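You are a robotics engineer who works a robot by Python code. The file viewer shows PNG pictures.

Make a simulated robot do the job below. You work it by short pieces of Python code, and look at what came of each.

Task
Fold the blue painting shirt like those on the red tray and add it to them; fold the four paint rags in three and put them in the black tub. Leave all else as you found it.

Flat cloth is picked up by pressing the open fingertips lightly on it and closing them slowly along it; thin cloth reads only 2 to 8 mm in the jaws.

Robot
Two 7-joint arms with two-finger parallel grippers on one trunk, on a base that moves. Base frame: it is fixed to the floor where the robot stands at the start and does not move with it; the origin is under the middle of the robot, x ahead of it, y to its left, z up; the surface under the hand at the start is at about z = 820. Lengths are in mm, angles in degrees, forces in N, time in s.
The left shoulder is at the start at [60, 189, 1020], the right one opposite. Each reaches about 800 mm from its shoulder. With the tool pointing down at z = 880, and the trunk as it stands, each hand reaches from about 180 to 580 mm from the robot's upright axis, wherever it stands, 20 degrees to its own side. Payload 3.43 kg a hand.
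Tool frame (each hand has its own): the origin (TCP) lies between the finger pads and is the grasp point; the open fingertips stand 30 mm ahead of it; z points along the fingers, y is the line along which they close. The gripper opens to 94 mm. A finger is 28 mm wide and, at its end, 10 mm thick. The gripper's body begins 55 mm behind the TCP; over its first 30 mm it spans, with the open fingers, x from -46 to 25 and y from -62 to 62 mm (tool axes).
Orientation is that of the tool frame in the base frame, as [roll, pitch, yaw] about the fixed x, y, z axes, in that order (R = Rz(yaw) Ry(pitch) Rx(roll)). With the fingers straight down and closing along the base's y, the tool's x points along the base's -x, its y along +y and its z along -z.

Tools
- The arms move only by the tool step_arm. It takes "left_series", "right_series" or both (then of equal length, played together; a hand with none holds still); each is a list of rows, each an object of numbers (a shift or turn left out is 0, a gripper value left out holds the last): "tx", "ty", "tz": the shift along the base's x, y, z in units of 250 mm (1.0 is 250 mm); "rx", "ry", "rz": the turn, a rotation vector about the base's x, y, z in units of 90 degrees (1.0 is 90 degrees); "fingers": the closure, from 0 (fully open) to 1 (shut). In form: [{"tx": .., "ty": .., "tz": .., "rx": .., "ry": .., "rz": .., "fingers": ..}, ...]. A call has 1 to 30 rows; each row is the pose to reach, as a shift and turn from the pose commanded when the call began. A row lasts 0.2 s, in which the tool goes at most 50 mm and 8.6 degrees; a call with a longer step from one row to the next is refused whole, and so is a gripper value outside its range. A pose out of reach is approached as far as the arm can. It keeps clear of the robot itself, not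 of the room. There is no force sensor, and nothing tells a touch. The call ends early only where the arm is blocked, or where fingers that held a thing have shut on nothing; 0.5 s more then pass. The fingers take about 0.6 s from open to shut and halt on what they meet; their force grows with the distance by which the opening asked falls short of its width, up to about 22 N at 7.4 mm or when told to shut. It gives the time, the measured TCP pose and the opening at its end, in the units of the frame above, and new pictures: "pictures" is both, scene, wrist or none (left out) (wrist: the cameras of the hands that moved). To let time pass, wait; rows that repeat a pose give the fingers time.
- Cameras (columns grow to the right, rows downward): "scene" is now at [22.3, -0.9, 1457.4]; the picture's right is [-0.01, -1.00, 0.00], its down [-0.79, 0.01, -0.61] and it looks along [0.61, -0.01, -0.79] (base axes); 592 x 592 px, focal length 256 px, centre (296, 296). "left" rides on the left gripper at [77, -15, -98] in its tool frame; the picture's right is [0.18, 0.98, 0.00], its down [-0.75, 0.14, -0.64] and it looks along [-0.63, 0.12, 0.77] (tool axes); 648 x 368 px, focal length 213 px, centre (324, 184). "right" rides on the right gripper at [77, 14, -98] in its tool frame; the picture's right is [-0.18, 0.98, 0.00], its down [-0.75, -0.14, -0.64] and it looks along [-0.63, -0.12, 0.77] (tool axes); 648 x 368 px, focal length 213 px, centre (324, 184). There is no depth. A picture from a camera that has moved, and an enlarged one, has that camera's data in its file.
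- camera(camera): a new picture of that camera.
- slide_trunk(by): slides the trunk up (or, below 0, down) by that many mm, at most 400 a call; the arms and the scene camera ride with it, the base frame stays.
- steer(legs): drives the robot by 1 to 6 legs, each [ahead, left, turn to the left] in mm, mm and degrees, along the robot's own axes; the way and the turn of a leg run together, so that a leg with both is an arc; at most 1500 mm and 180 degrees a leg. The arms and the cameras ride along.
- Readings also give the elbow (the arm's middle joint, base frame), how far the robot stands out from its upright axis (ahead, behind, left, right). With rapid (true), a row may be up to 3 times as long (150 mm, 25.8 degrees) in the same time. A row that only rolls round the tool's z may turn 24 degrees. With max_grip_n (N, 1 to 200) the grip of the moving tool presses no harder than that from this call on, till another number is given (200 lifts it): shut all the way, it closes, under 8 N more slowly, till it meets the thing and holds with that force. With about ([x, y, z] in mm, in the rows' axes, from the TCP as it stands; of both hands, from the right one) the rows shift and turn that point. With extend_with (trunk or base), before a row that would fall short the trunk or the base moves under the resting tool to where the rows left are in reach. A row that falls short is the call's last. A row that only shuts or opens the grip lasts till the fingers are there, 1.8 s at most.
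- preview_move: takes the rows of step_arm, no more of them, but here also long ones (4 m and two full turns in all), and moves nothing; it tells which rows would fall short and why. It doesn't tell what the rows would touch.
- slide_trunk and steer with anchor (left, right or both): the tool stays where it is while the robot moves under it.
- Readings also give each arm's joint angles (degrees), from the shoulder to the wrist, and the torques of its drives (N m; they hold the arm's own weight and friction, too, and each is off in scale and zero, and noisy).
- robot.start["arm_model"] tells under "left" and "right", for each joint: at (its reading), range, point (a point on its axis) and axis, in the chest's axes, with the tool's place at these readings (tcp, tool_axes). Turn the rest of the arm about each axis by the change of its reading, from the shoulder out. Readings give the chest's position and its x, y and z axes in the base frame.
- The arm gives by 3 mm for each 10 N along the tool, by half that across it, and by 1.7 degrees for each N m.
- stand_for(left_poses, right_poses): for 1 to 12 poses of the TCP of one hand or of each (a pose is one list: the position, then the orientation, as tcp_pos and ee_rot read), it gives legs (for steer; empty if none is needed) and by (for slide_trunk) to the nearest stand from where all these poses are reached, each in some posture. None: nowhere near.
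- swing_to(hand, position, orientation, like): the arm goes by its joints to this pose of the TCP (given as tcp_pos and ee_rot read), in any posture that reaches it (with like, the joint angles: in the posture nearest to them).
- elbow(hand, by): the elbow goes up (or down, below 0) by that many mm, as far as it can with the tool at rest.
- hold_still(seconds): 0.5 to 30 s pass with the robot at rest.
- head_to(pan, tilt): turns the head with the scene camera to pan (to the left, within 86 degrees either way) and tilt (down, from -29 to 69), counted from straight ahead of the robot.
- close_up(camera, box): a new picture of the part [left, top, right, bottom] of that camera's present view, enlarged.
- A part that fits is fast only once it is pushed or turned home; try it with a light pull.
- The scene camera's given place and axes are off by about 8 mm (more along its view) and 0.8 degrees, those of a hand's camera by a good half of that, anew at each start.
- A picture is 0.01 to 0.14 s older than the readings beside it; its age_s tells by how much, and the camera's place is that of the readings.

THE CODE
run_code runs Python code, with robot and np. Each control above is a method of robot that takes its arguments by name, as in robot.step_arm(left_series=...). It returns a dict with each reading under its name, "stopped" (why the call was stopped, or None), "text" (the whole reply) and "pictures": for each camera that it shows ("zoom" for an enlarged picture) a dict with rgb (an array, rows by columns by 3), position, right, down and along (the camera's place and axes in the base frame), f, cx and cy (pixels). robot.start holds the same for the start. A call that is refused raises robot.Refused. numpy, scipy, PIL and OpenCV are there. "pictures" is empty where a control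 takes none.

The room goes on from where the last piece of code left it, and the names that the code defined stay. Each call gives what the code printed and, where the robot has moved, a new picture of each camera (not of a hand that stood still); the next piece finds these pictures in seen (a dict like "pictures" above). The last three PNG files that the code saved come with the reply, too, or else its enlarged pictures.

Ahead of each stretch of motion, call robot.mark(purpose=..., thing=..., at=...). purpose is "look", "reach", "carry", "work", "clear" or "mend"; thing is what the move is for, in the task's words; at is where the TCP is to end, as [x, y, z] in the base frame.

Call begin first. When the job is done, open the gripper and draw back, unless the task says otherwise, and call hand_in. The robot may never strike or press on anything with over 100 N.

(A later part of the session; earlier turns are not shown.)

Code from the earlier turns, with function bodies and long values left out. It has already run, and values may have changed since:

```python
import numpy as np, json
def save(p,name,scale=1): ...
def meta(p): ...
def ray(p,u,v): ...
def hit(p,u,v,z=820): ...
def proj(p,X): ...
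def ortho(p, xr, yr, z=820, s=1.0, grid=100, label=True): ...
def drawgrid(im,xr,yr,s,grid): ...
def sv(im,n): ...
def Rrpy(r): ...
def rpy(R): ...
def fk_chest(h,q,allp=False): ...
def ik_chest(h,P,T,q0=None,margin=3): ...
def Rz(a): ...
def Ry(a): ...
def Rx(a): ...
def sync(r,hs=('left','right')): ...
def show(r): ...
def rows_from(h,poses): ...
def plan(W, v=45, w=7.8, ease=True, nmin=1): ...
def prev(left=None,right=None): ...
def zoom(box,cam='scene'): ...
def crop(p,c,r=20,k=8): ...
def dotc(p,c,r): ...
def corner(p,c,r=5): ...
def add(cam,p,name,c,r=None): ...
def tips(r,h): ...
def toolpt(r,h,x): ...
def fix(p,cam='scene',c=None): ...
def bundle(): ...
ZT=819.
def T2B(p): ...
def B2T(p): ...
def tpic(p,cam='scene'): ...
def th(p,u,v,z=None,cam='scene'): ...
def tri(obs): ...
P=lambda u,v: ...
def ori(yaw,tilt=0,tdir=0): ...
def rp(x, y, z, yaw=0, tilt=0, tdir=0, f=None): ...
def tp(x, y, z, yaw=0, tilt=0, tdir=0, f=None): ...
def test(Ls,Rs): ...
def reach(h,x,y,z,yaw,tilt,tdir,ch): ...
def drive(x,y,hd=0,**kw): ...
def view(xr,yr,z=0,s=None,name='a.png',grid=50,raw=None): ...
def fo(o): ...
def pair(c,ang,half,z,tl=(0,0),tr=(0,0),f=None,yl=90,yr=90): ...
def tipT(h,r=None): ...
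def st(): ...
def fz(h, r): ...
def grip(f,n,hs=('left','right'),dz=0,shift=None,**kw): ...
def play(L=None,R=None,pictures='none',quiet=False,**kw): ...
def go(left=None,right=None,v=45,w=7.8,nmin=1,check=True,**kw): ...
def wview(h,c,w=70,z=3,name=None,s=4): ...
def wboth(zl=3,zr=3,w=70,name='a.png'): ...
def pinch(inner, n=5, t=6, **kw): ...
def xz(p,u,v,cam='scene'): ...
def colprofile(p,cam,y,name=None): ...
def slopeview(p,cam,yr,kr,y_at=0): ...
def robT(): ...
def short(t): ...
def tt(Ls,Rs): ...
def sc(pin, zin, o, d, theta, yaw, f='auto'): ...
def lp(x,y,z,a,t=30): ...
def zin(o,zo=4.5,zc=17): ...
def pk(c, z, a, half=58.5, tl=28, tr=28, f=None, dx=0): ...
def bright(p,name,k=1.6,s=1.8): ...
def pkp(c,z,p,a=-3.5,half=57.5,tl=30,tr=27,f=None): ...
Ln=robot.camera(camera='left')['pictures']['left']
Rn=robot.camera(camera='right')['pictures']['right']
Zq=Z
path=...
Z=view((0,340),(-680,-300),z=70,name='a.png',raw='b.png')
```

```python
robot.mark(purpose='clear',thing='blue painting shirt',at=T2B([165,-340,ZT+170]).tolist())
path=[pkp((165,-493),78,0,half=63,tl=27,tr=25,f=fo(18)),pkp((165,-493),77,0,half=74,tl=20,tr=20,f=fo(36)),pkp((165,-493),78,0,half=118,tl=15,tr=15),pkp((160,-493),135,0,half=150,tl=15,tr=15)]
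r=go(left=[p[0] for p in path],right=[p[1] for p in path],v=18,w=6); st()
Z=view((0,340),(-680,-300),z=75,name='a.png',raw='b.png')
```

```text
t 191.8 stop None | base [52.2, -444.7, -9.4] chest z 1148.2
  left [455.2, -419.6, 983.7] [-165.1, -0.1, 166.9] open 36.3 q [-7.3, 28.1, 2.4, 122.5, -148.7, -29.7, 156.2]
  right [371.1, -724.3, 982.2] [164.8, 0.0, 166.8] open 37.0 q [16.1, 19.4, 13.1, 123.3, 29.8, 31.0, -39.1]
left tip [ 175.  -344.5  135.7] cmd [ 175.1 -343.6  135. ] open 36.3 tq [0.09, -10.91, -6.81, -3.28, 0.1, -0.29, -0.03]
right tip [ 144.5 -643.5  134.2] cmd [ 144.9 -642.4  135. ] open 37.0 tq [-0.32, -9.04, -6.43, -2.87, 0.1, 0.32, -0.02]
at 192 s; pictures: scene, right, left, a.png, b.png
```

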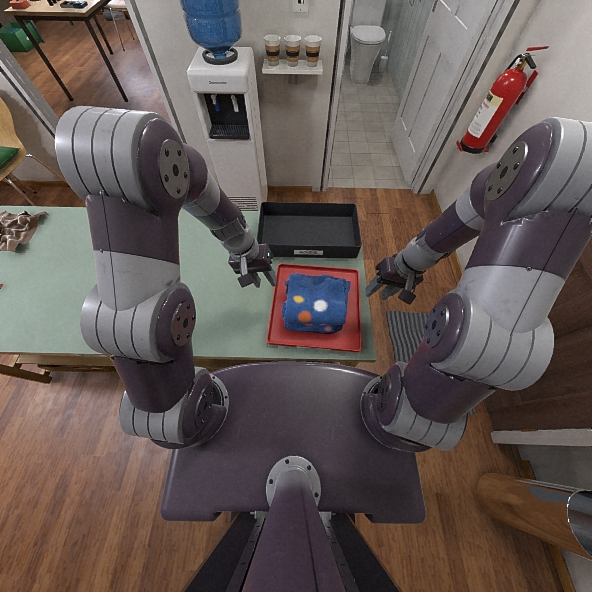

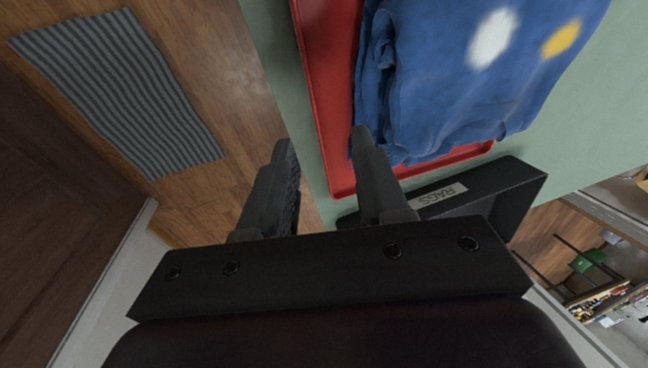

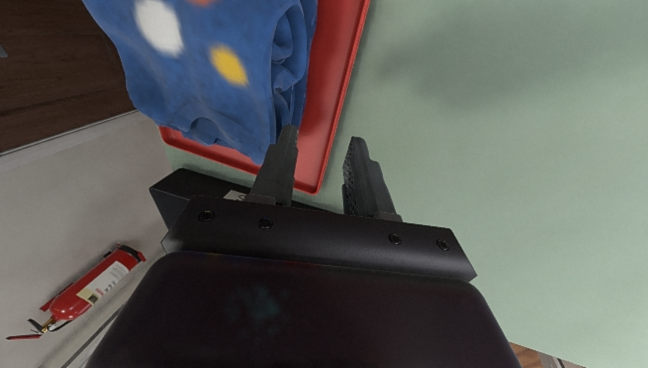

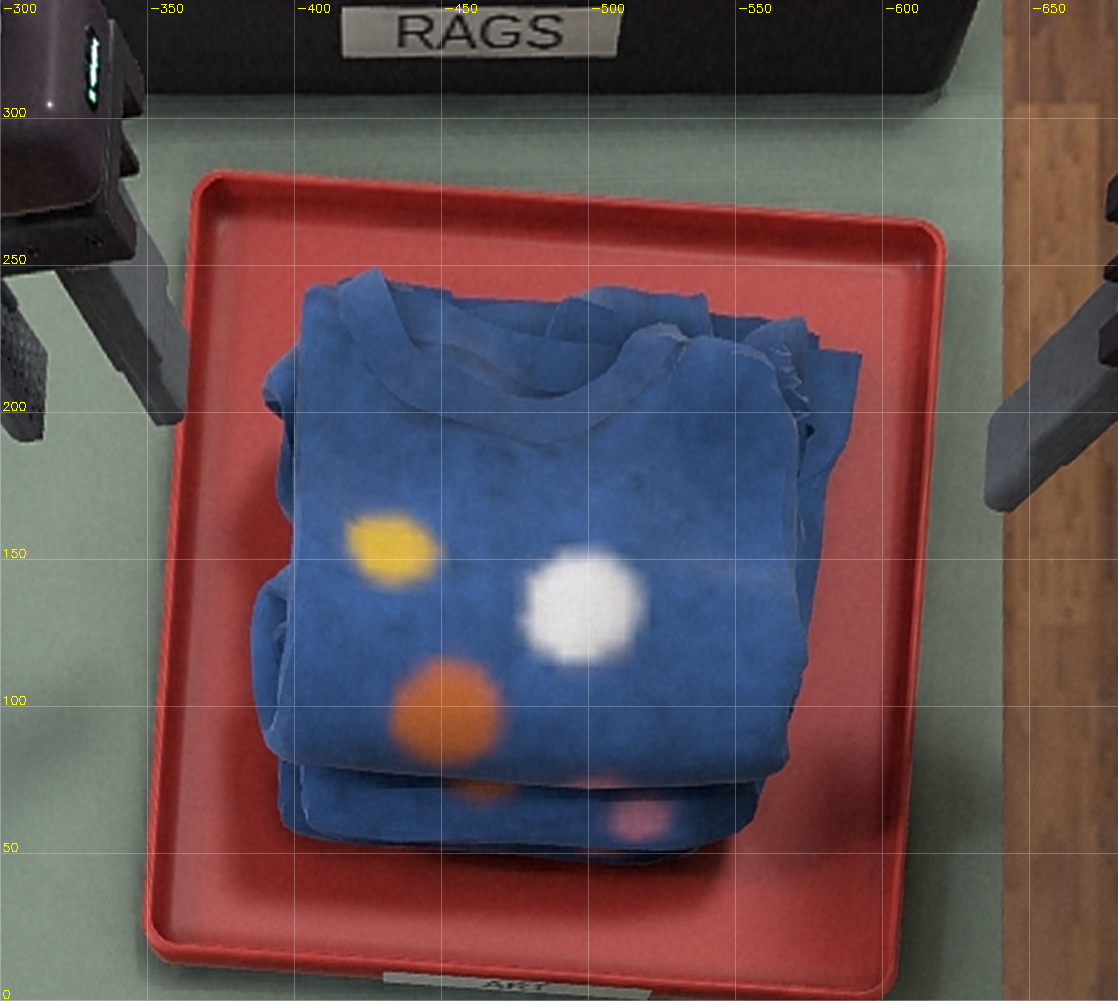

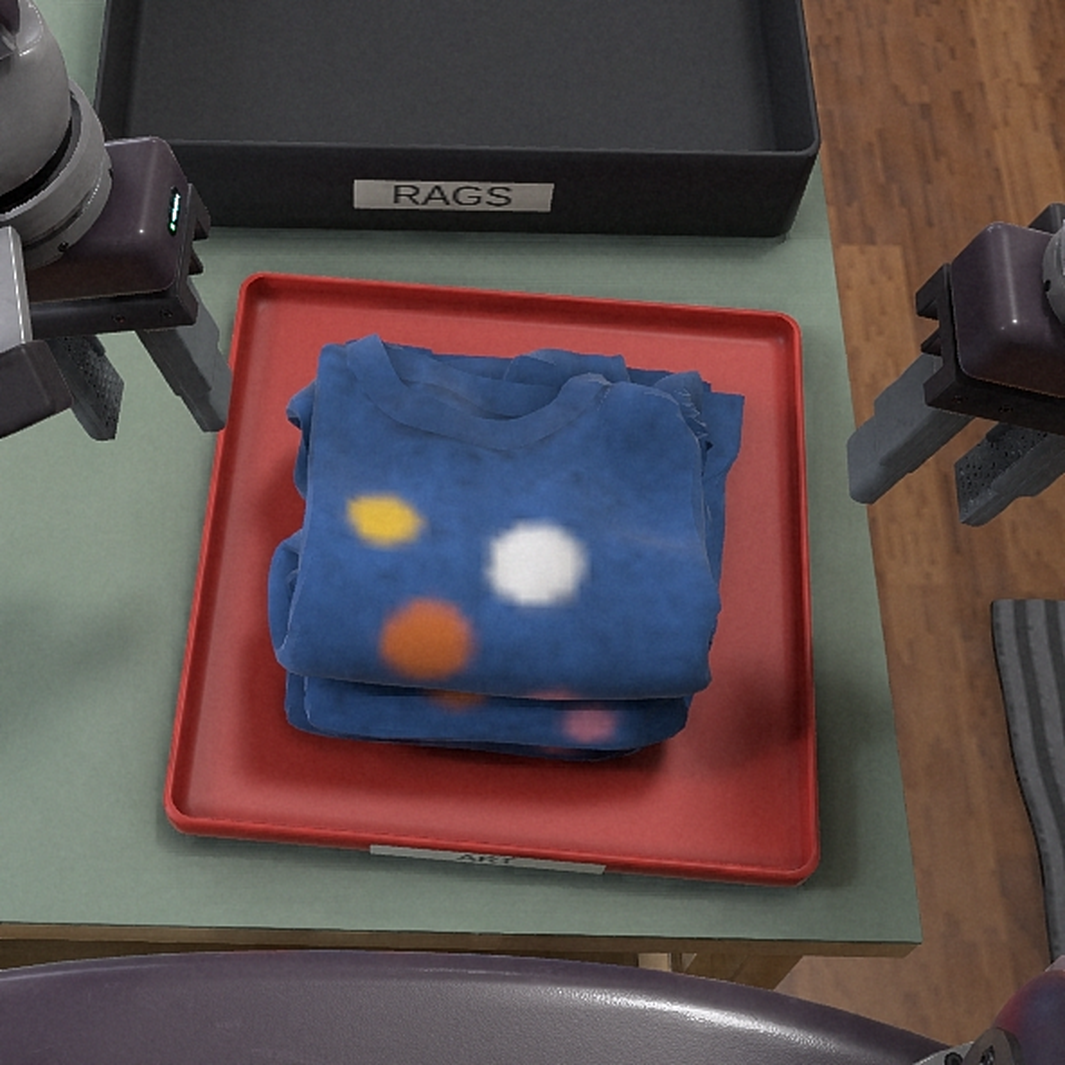

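```python
Ln=robot.camera(camera='left')['pictures']['left']; Rn=robot.camera(camera='right')['pictures']['right']
Zq=Z
for n,a_,b_,c_ in (('yellow',(385,521),(229,65),(560,40)),('white',(537,563),(159,27),(492,38)),('colL',(376,335),(260,165),(500,140))):
    ob=[(tpic(Zq),np.array(a_)/1.8)]+([(tpic(Ln,'left'),b_)] if b_ else [])+([(tpic(Rn,'right'),c_)] if c_ else [])
    X,e=tri(ob); print(n,(X-[0,0,ZT]).round(),e)
bright(zoom([320,0,620,190],'right'),'b.png',1.7,1.8)
bright(zoom([80,0,380,190],'left'),'c.png',1.4,1.8)
```

```text
yellow [ 140. -434.  104.] [array([ 0.4, -3.1]), array([ 0.5, -1.4]), array([-0.3, -1.6])]
white [ 124. -495.  100.] [array([-0.6, -2.4]), array([-0.5, -3. ]), array([-1.2,  0.8])]
colL [ 248. -427.   79.] [array([-0.6, -2.2]), array([-0.3, -0.9]), array([-0.3, -0.6])]
at 192 s; pictures: b.png, c.png
```

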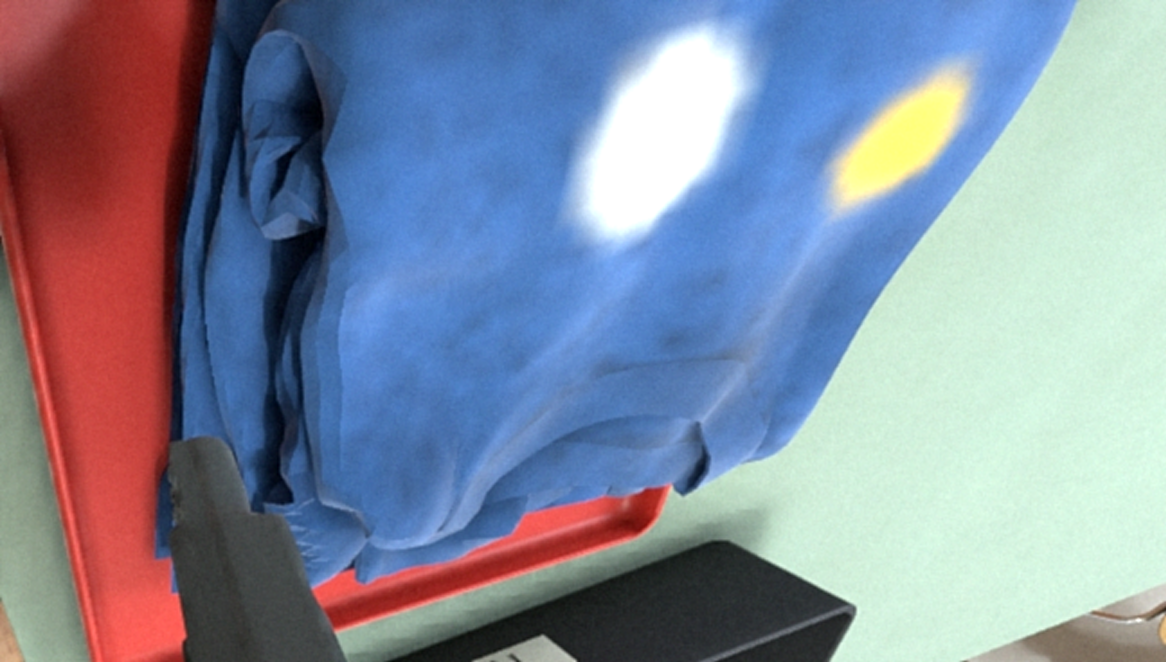

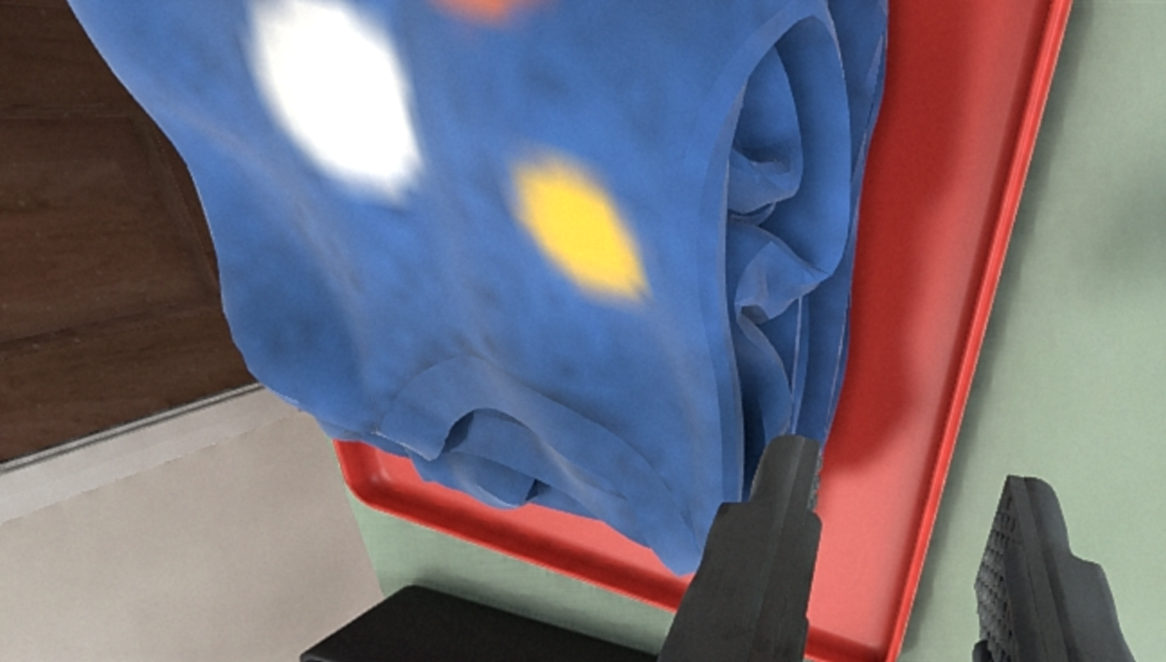

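```python
TS=32
def z2(o,zo=54,zc=68): return max(zo+o*np.sin(np.radians(TS)),zc)
PL=(198,-430); PR=(192,-538)
robot.mark(purpose='mend',thing='blue painting shirt',at=T2B([198,-390,ZT+100]).tolist())
r=go(left=[sc((196,-405),z2(64)+30,64,-93,TS,-3),sc((198,-424),z2(64)+8,64,-93,TS,-3)],right=[sc((186,-565),z2(64)+30,64,87,TS,-3),sc((192,-544),z2(64)+8,64,87,TS,-3)],v=25,w=7); st()
bright(zoom([170,0,480,220],'right'),'b.png',1.7,1.8)
bright(zoom([170,0,480,220],'left'),'c.png',1.4,1.8)
Z=view((0,340),(-680,-300),z=70,name='a.png')
```

```text
t 193.4 stop None | base [52.2, -444.7, -9.4] chest z 1148.0
  left [471.5, -468.2, 924.2] [-148.2, -0.1, 167.2] open 64.4 q [-5.1, 38.6, 12.8, 109.9, -115.8, -35.8, 123.1]
  right [426.6, -669.7, 923.3] [148.2, -0.2, 167.2] open 64.0 q [12.7, 36.2, 15.3, 112.1, 57.9, 37.8, -62.8]
left tip [ 198.9 -397.8   79.7] cmd [ 199.4 -396.9   79. ] open 64.4 tq [0.78, -13.4, -7.19, -2.08, 0.28, -0.52, -0.08]
right tip [ 190.3 -572.4   78.8] cmd [ 190.6 -571.1   79. ] open 64.0 tq [0.33, -12.41, -6.39, -1.78, 0.3, 0.67, -0.08]
at 193 s; pictures: scene, right, left, b.png, c.png, a.png
```

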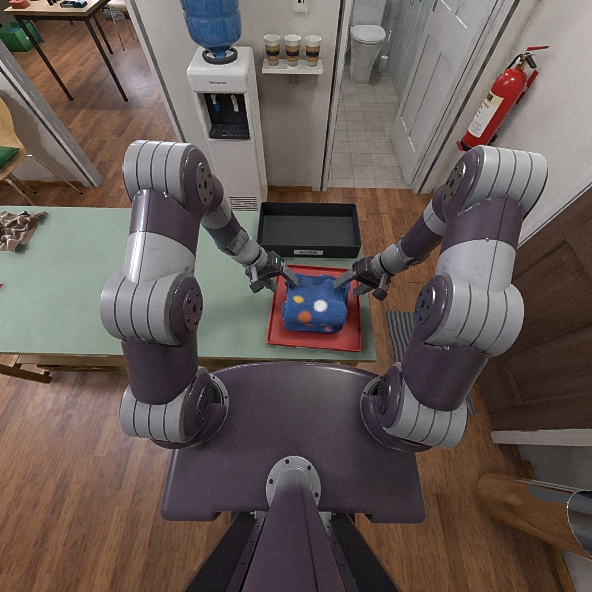

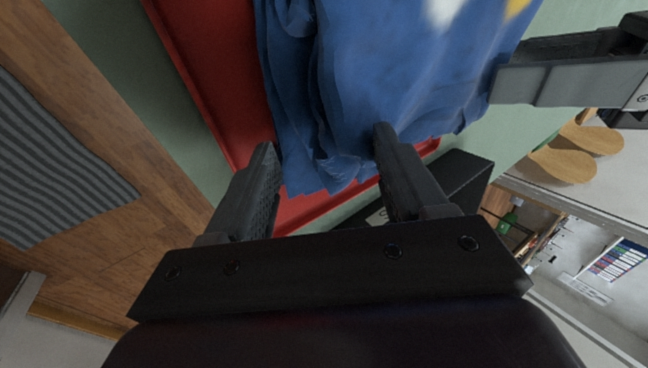

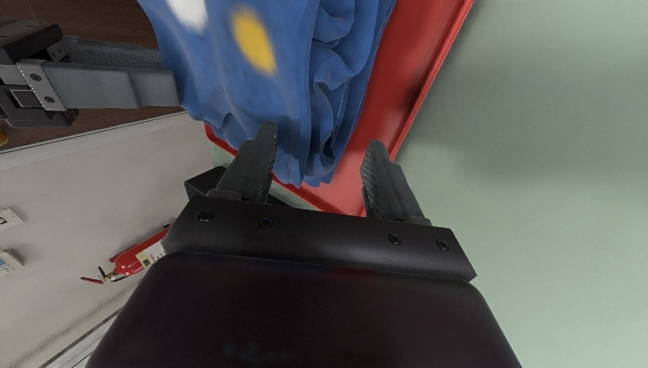

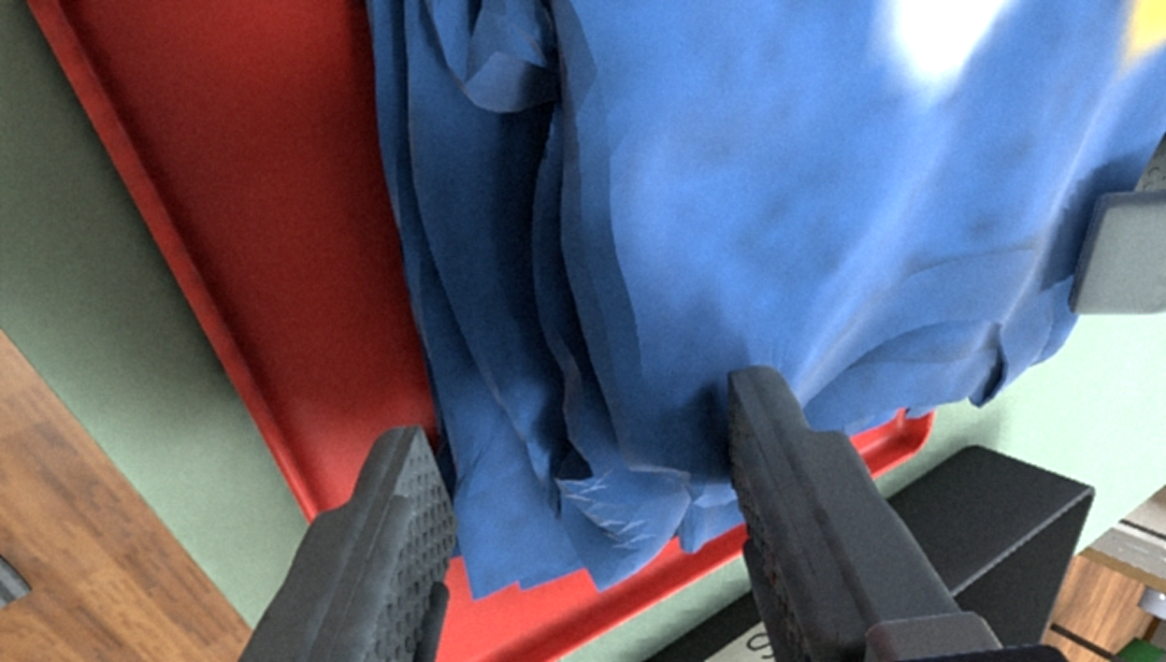

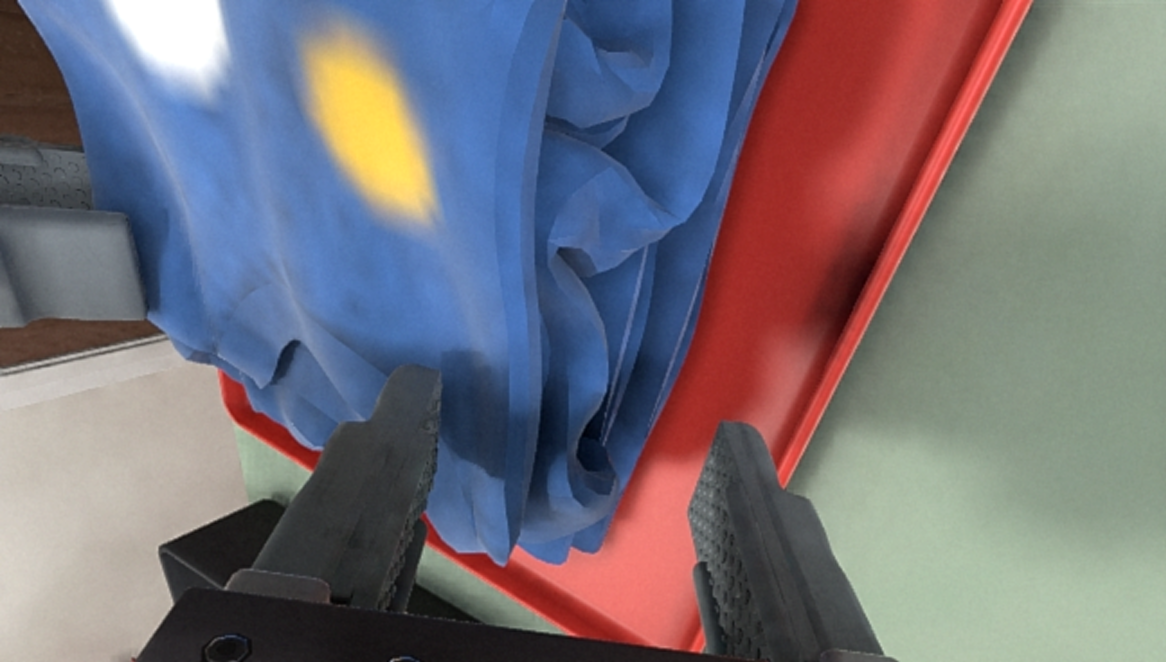

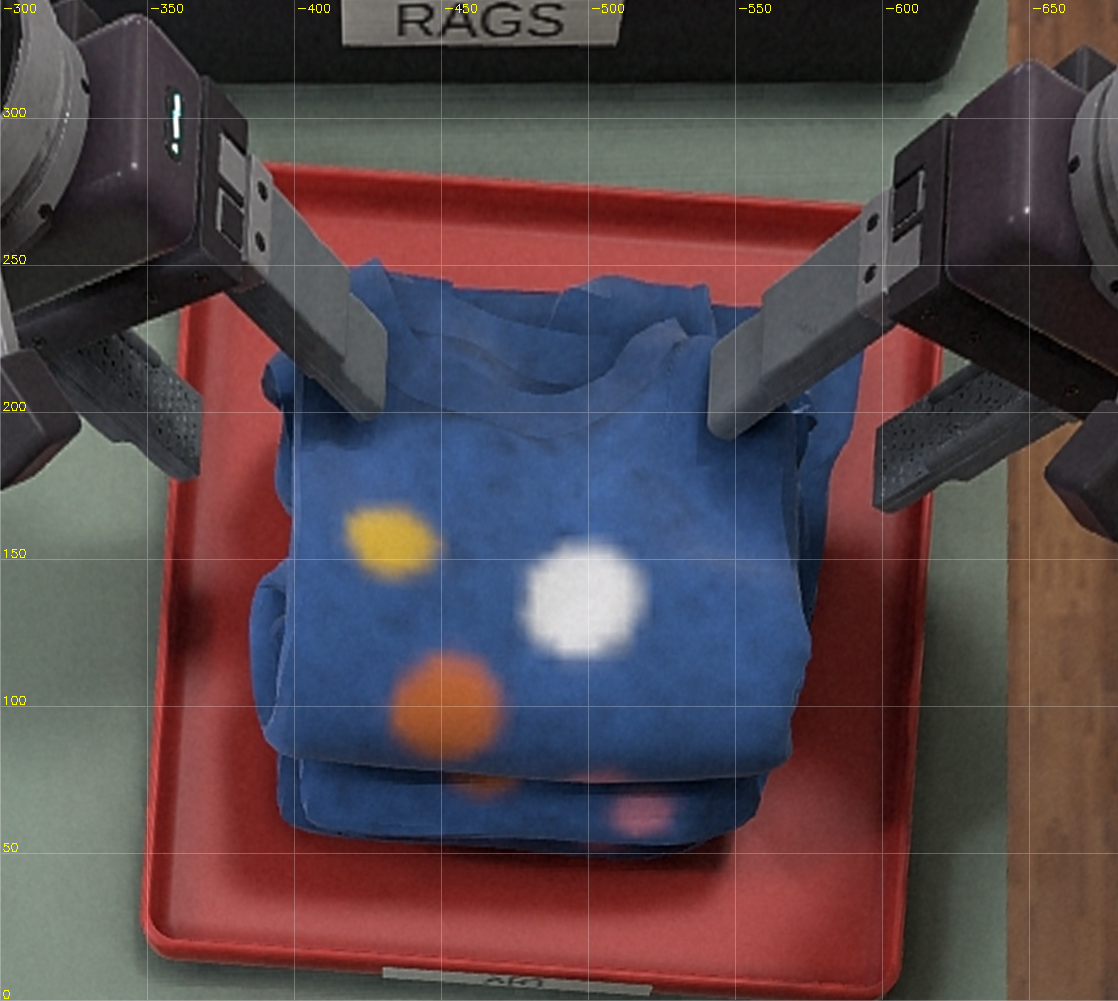

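```python
def z2(o,zo=52,zc=67): return max(zo+o*np.sin(np.radians(TS)),zc)
PL=(198,-432); PR=(190,-534)
seq=[(64,0),(56,1),(47,1),(38,1),(30,1),(22,1),(15,1)]
L=[sc((198,-427) if k==0 else PL,z2(o),o,-93,TS,-3) for o,k in seq]+[sc(PL,67,13,-93,TS,-3,f=1.0)]
R=[sc((191,-540) if k==0 else PR,z2(o),o,87,TS,-3) for o,k in seq]+[sc(PR,67,13,87,TS,-3,f=1.0)]
r=play(L[:4],R[:4],quiet=True); st()
bright(zoom([170,0,480,220],'right'),'b.png',1.7,1.8)
bright(zoom([170,0,480,220],'left'),'c.png',1.4,1.8)
```

```text
left tip [ 198.9 -412.7   66.6] cmd [ 198.8 -415.9   62.1] open 38.0 tq [-3.83, -6.82, -3.81, -2.38, 0.57, -0.51, -0.24]
right tip [ 188.5 -555.1   64.7] cmd [ 189.2 -550.1   62.1] open 38.9 tq [-2.67, -9.76, -4.74, -1.17, 0.26, 1.8, -0.1]
at 196 s; pictures: scene, right, left, b.png, c.png
```

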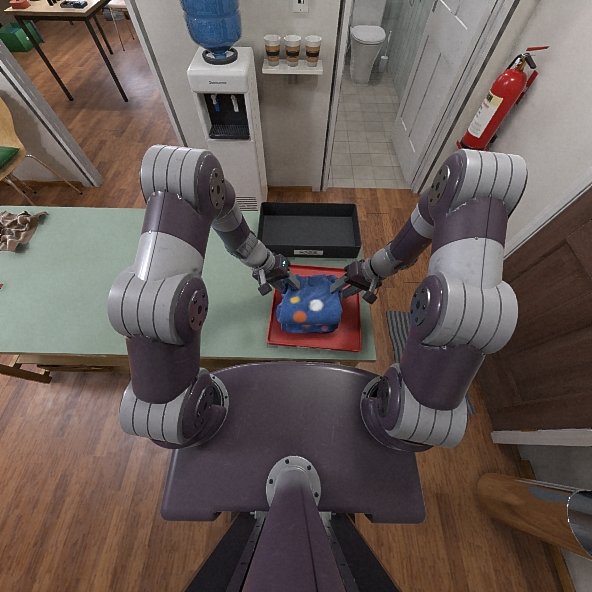

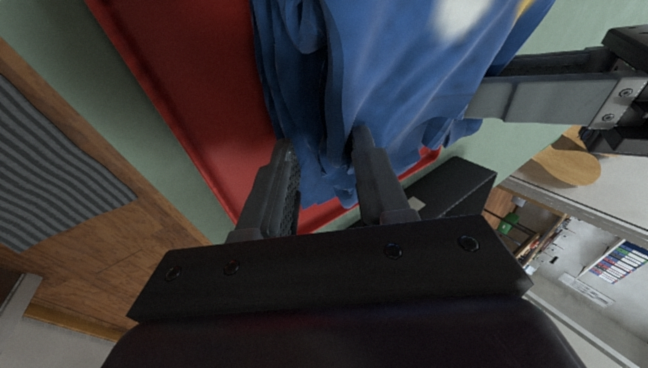

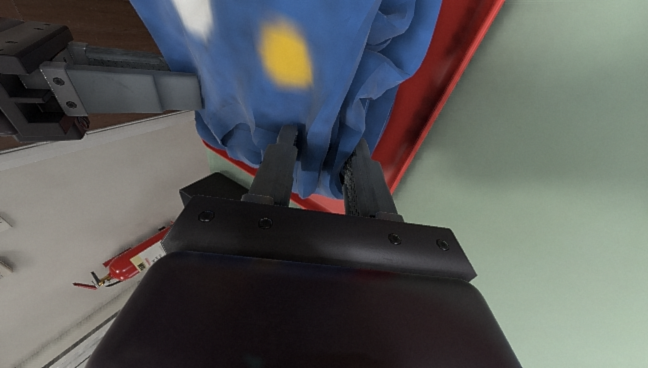

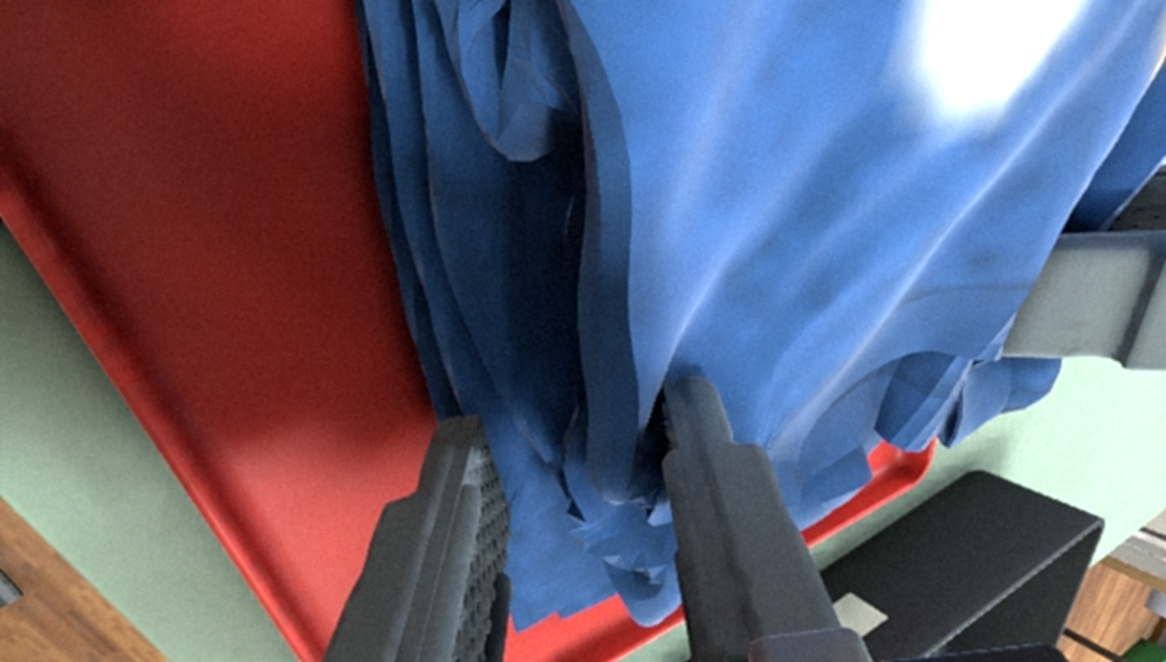

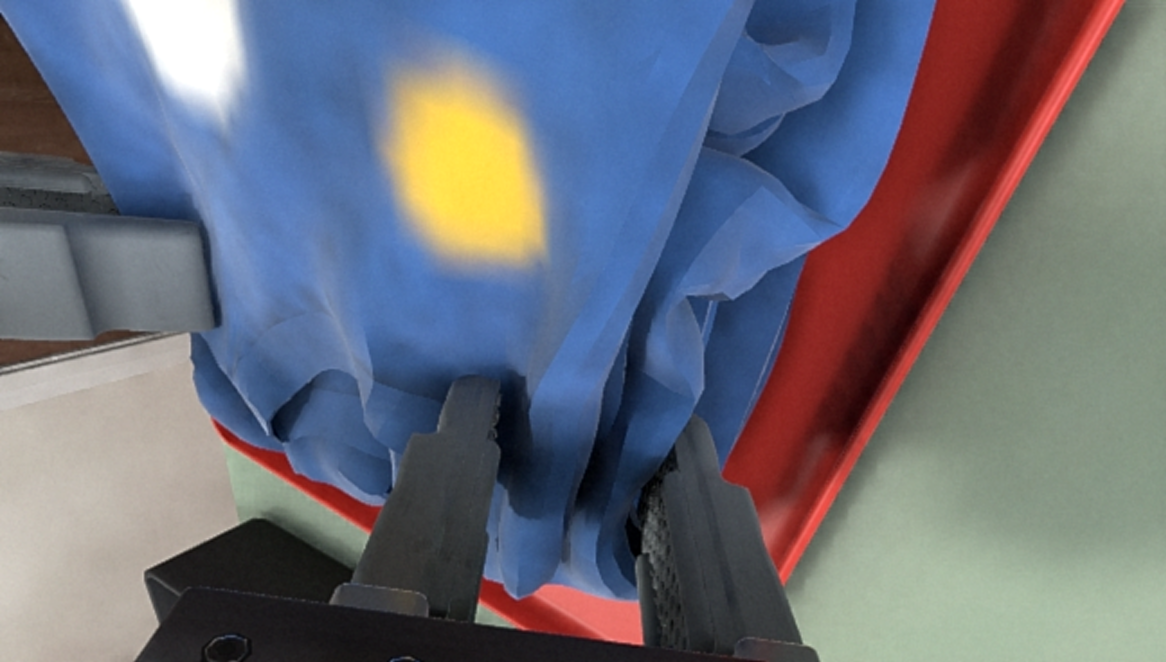

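```python
r=play([sc((198,-428),z2(38,60),38,-93,TS,-3)],[sc((190,-538),z2(38,60),38,87,TS,-3)],quiet=True); st()
bright(zoom([170,0,480,220],'right'),'b.png',1.7,1.8)
bright(zoom([170,0,480,220],'left'),'c.png',1.4,1.8)
Z=view((0,340),(-680,-300),z=50,name='a.png')
```

```text
left tip [ 198.9 -410.1   73.7] cmd [ 198.8 -411.9   70.1] open 37.6 tq [0.22, -12.78, -7.77, -2.62, 0.15, -0.63, -0.03]
right tip [ 188.3 -557.    71. ] cmd [ 189.2 -554.1   70.1] open 38.0 tq [-0.01, -11.44, -6.73, -2.24, 0.11, 0.58, 0.01]
at 196 s; pictures: scene, right, left, b.png, c.png, a.png
```

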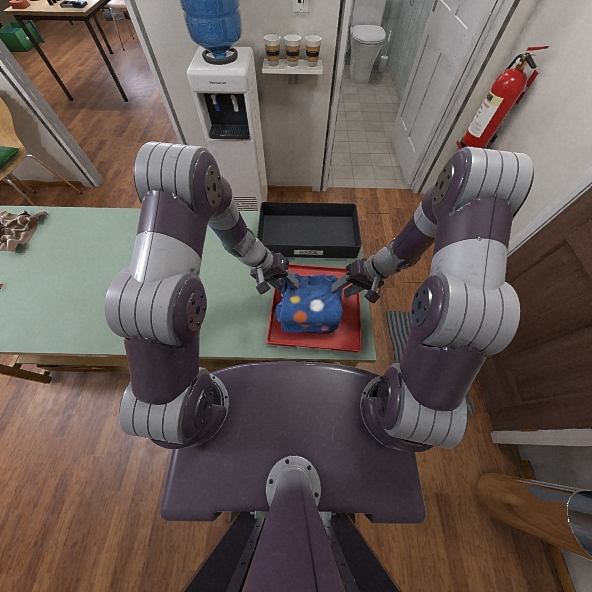

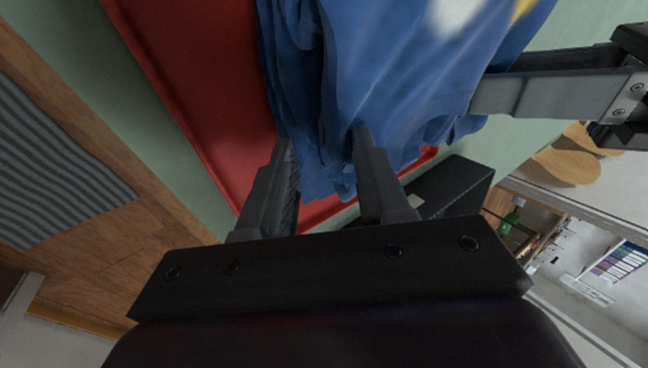

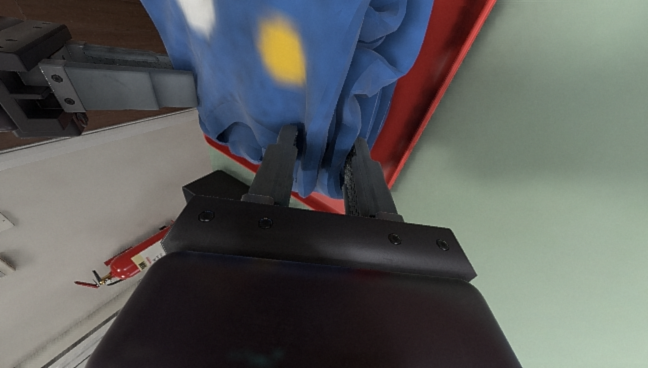

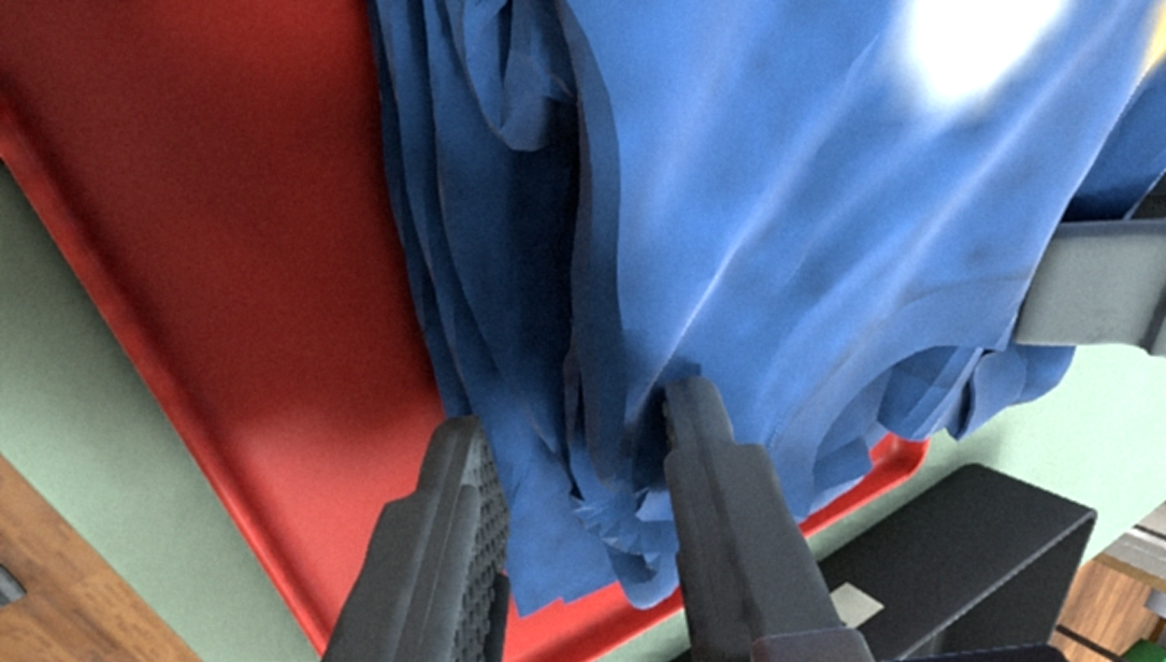

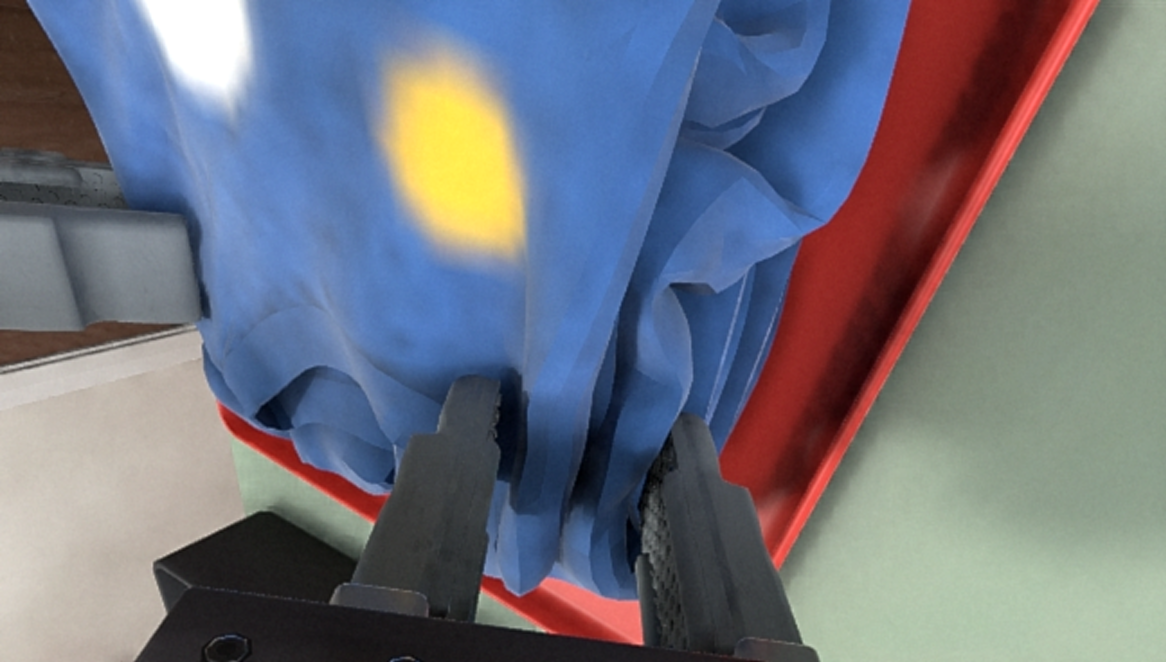

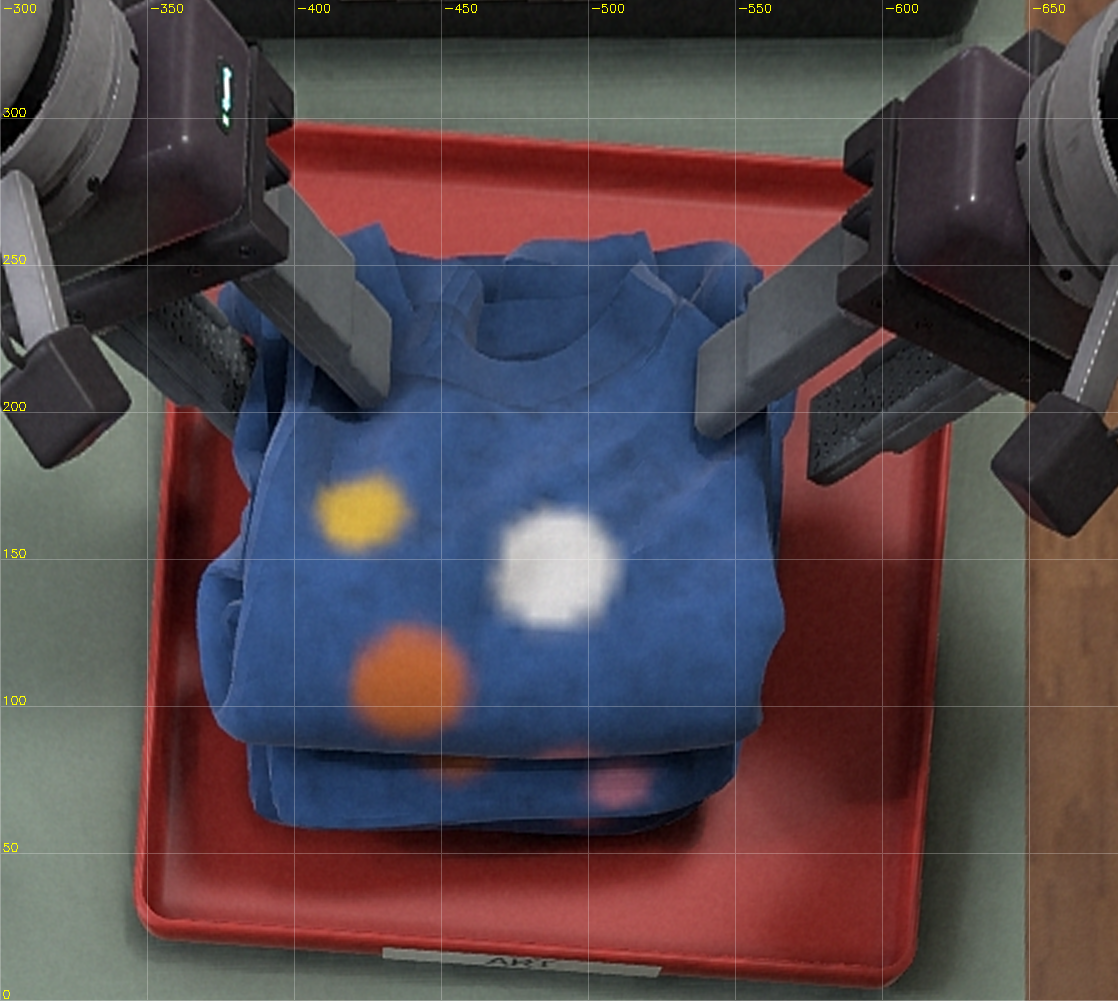

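```python
def z2(o,zo=59.5,zc=71): return max(zo+o*np.sin(np.radians(TS)),zc)
PL=(198,-428); PR=(188,-523)
L=[sc(PL,z2(38),38,-93,TS,-3)]*3+[sc(PL,z2(o),o,-93,TS,-3) for o in(31,24,17)]+[sc(PL,71,14,-93,TS,-3,f=1.0)]
R=[sc((188,-524),z2(58,61),58,87,TS,-3)]+[sc(PR,z2(o),o,87,TS,-3) for o in(50,41,33,25,17)]+[sc(PR,71,14,87,TS,-3,f=1.0)]
r=play(L[:4],R[:4],quiet=True); st()
r=play(L[4:],R[4:],quiet=True); st()
bright(zoom([170,0,480,220],'right'),'b.png',1.7,1.8)
bright(zoom([170,0,480,220],'left'),'c.png',1.4,1.8)
Z=view((0,340),(-680,-300),z=50,name='a.png')
```

```text
left tip [ 199.7 -413.6   71.5] cmd [ 198.7 -414.9   67.7] open 30.7 tq [0.31, -13.84, -7.39, -2.08, 0.3, -0.6, -0.11]
right tip [ 187.1 -541.2   70.5] cmd [ 187.3 -537.    68.2] open 33.7 tq [-1.08, -10.01, -5.17, -1.65, 0.31, 0.88, -0.07]
left tip [ 198.5 -420.2   72. ] cmd [ 198.3 -422.1   67.3] open 9.2 tq [0.19, -12.05, -7.16, -2.4, 0.24, -0.61, -0.11]
right tip [ 187.1 -531.9   69.5] cmd [ 187.7 -528.9   67.3] open 7.6 tq [0.13, -10.04, -5.35, -1.39, 0.03, 0.34, -0.03]
at 201 s; pictures: scene, right, left, b.png, c.png, a.png
```

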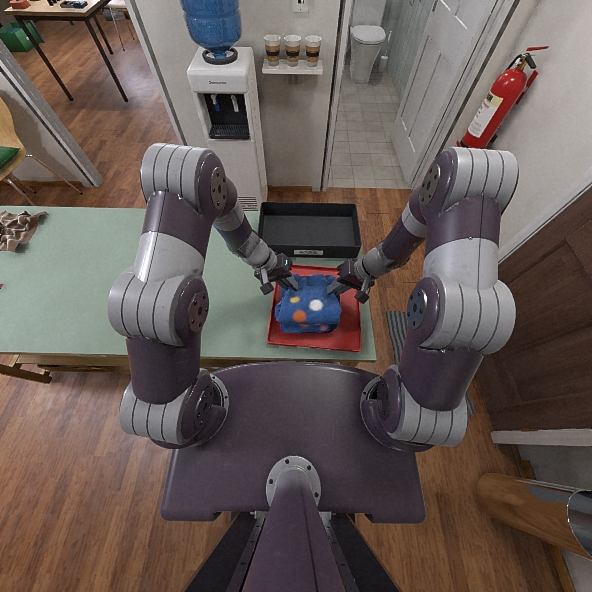

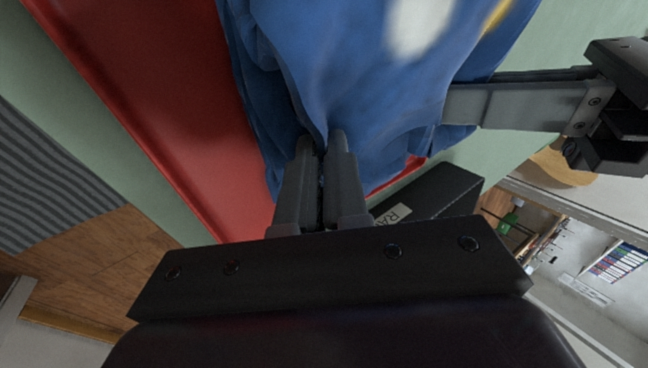

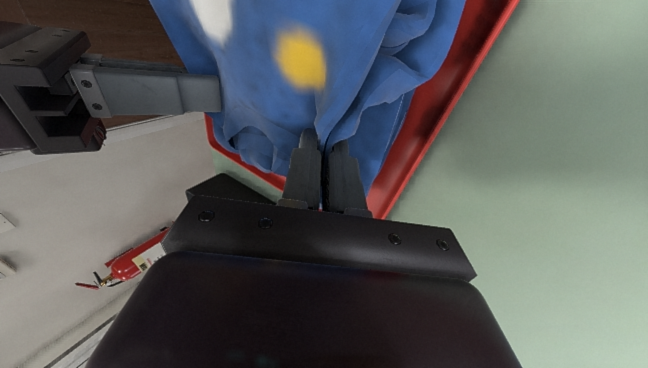

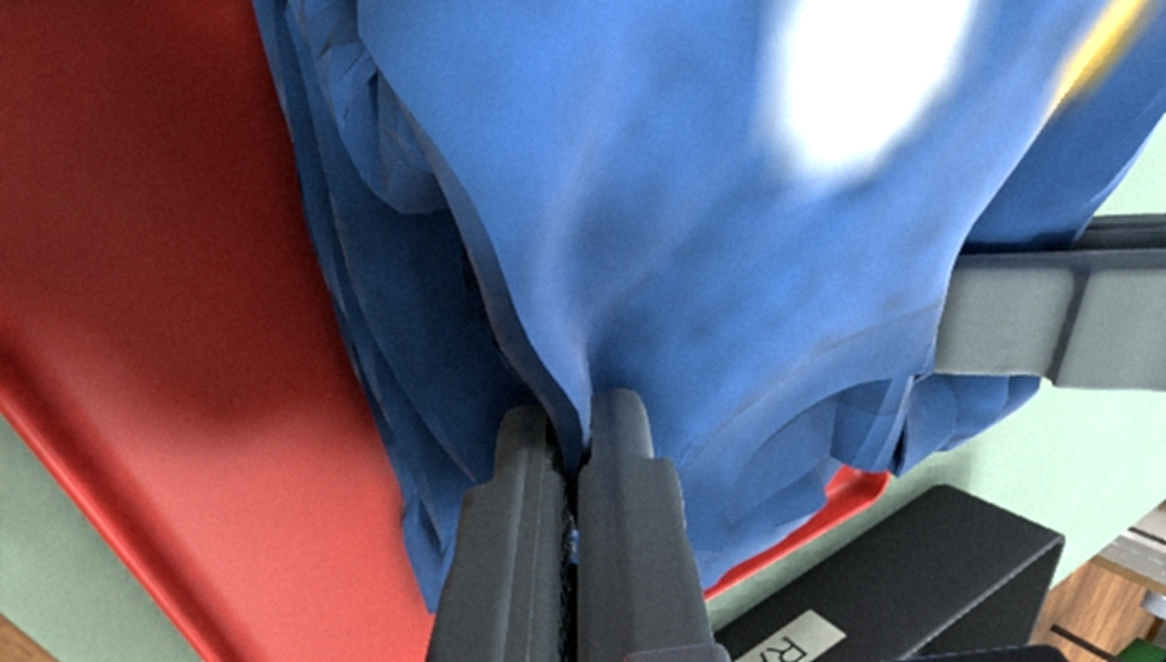

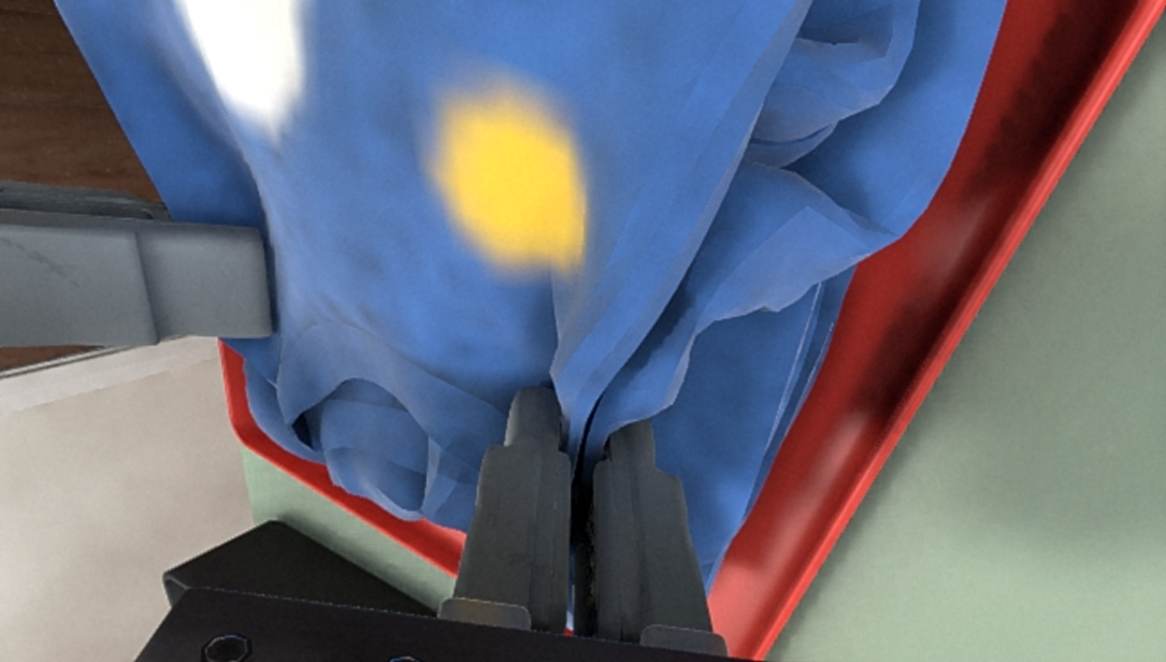

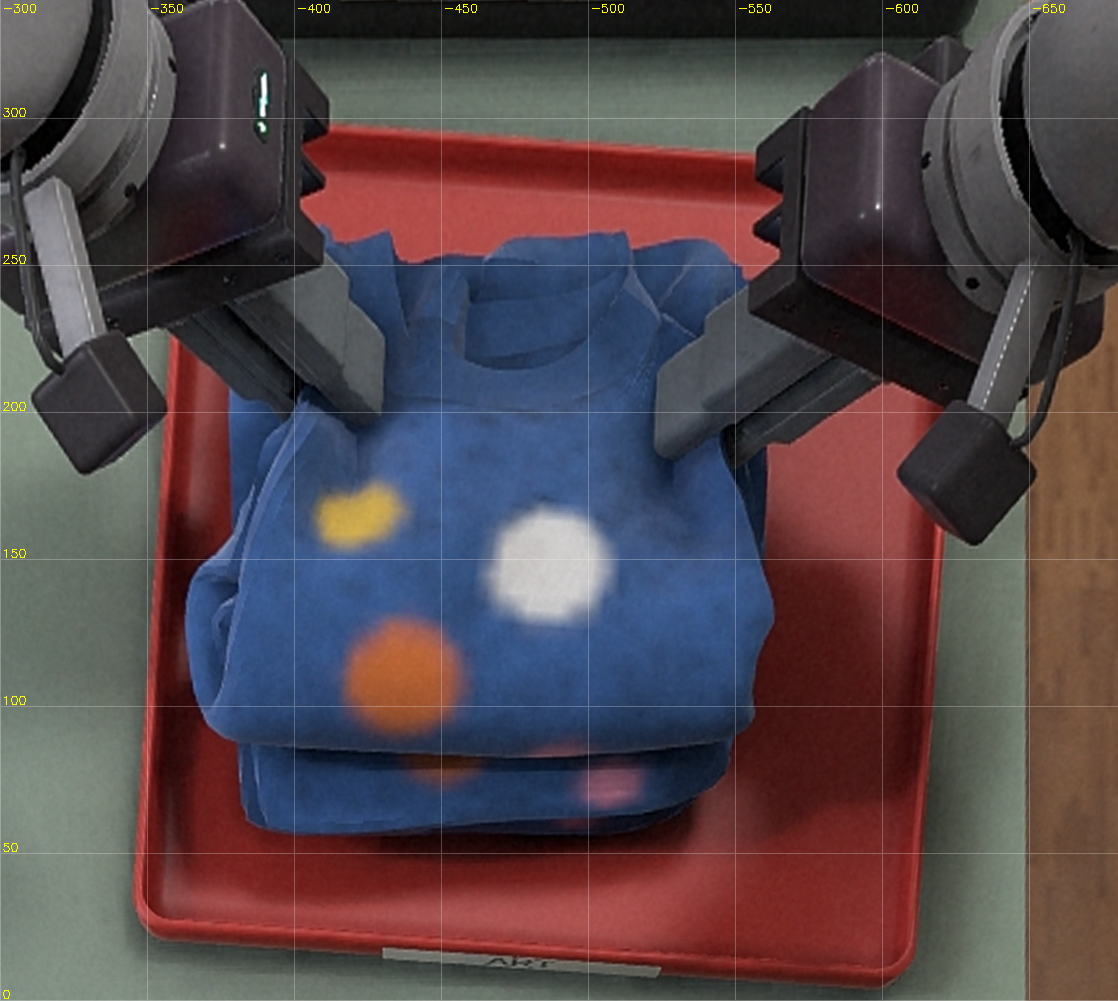

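```python
st()
view((0,330),(-680,-300),70)
```

```text
left tip [ 198.5 -420.2   72. ] cmd [ 198.3 -422.1   67.3] open 9.2 tq [0.19, -12.05, -7.16, -2.4, 0.24, -0.61, -0.11]
right tip [ 187.1 -531.9   69.5] cmd [ 187.7 -528.9   67.3] open 7.6 tq [0.13, -10.04, -5.35, -1.39, 0.03, 0.34, -0.03]
at 201 s; pictures: a.png
```

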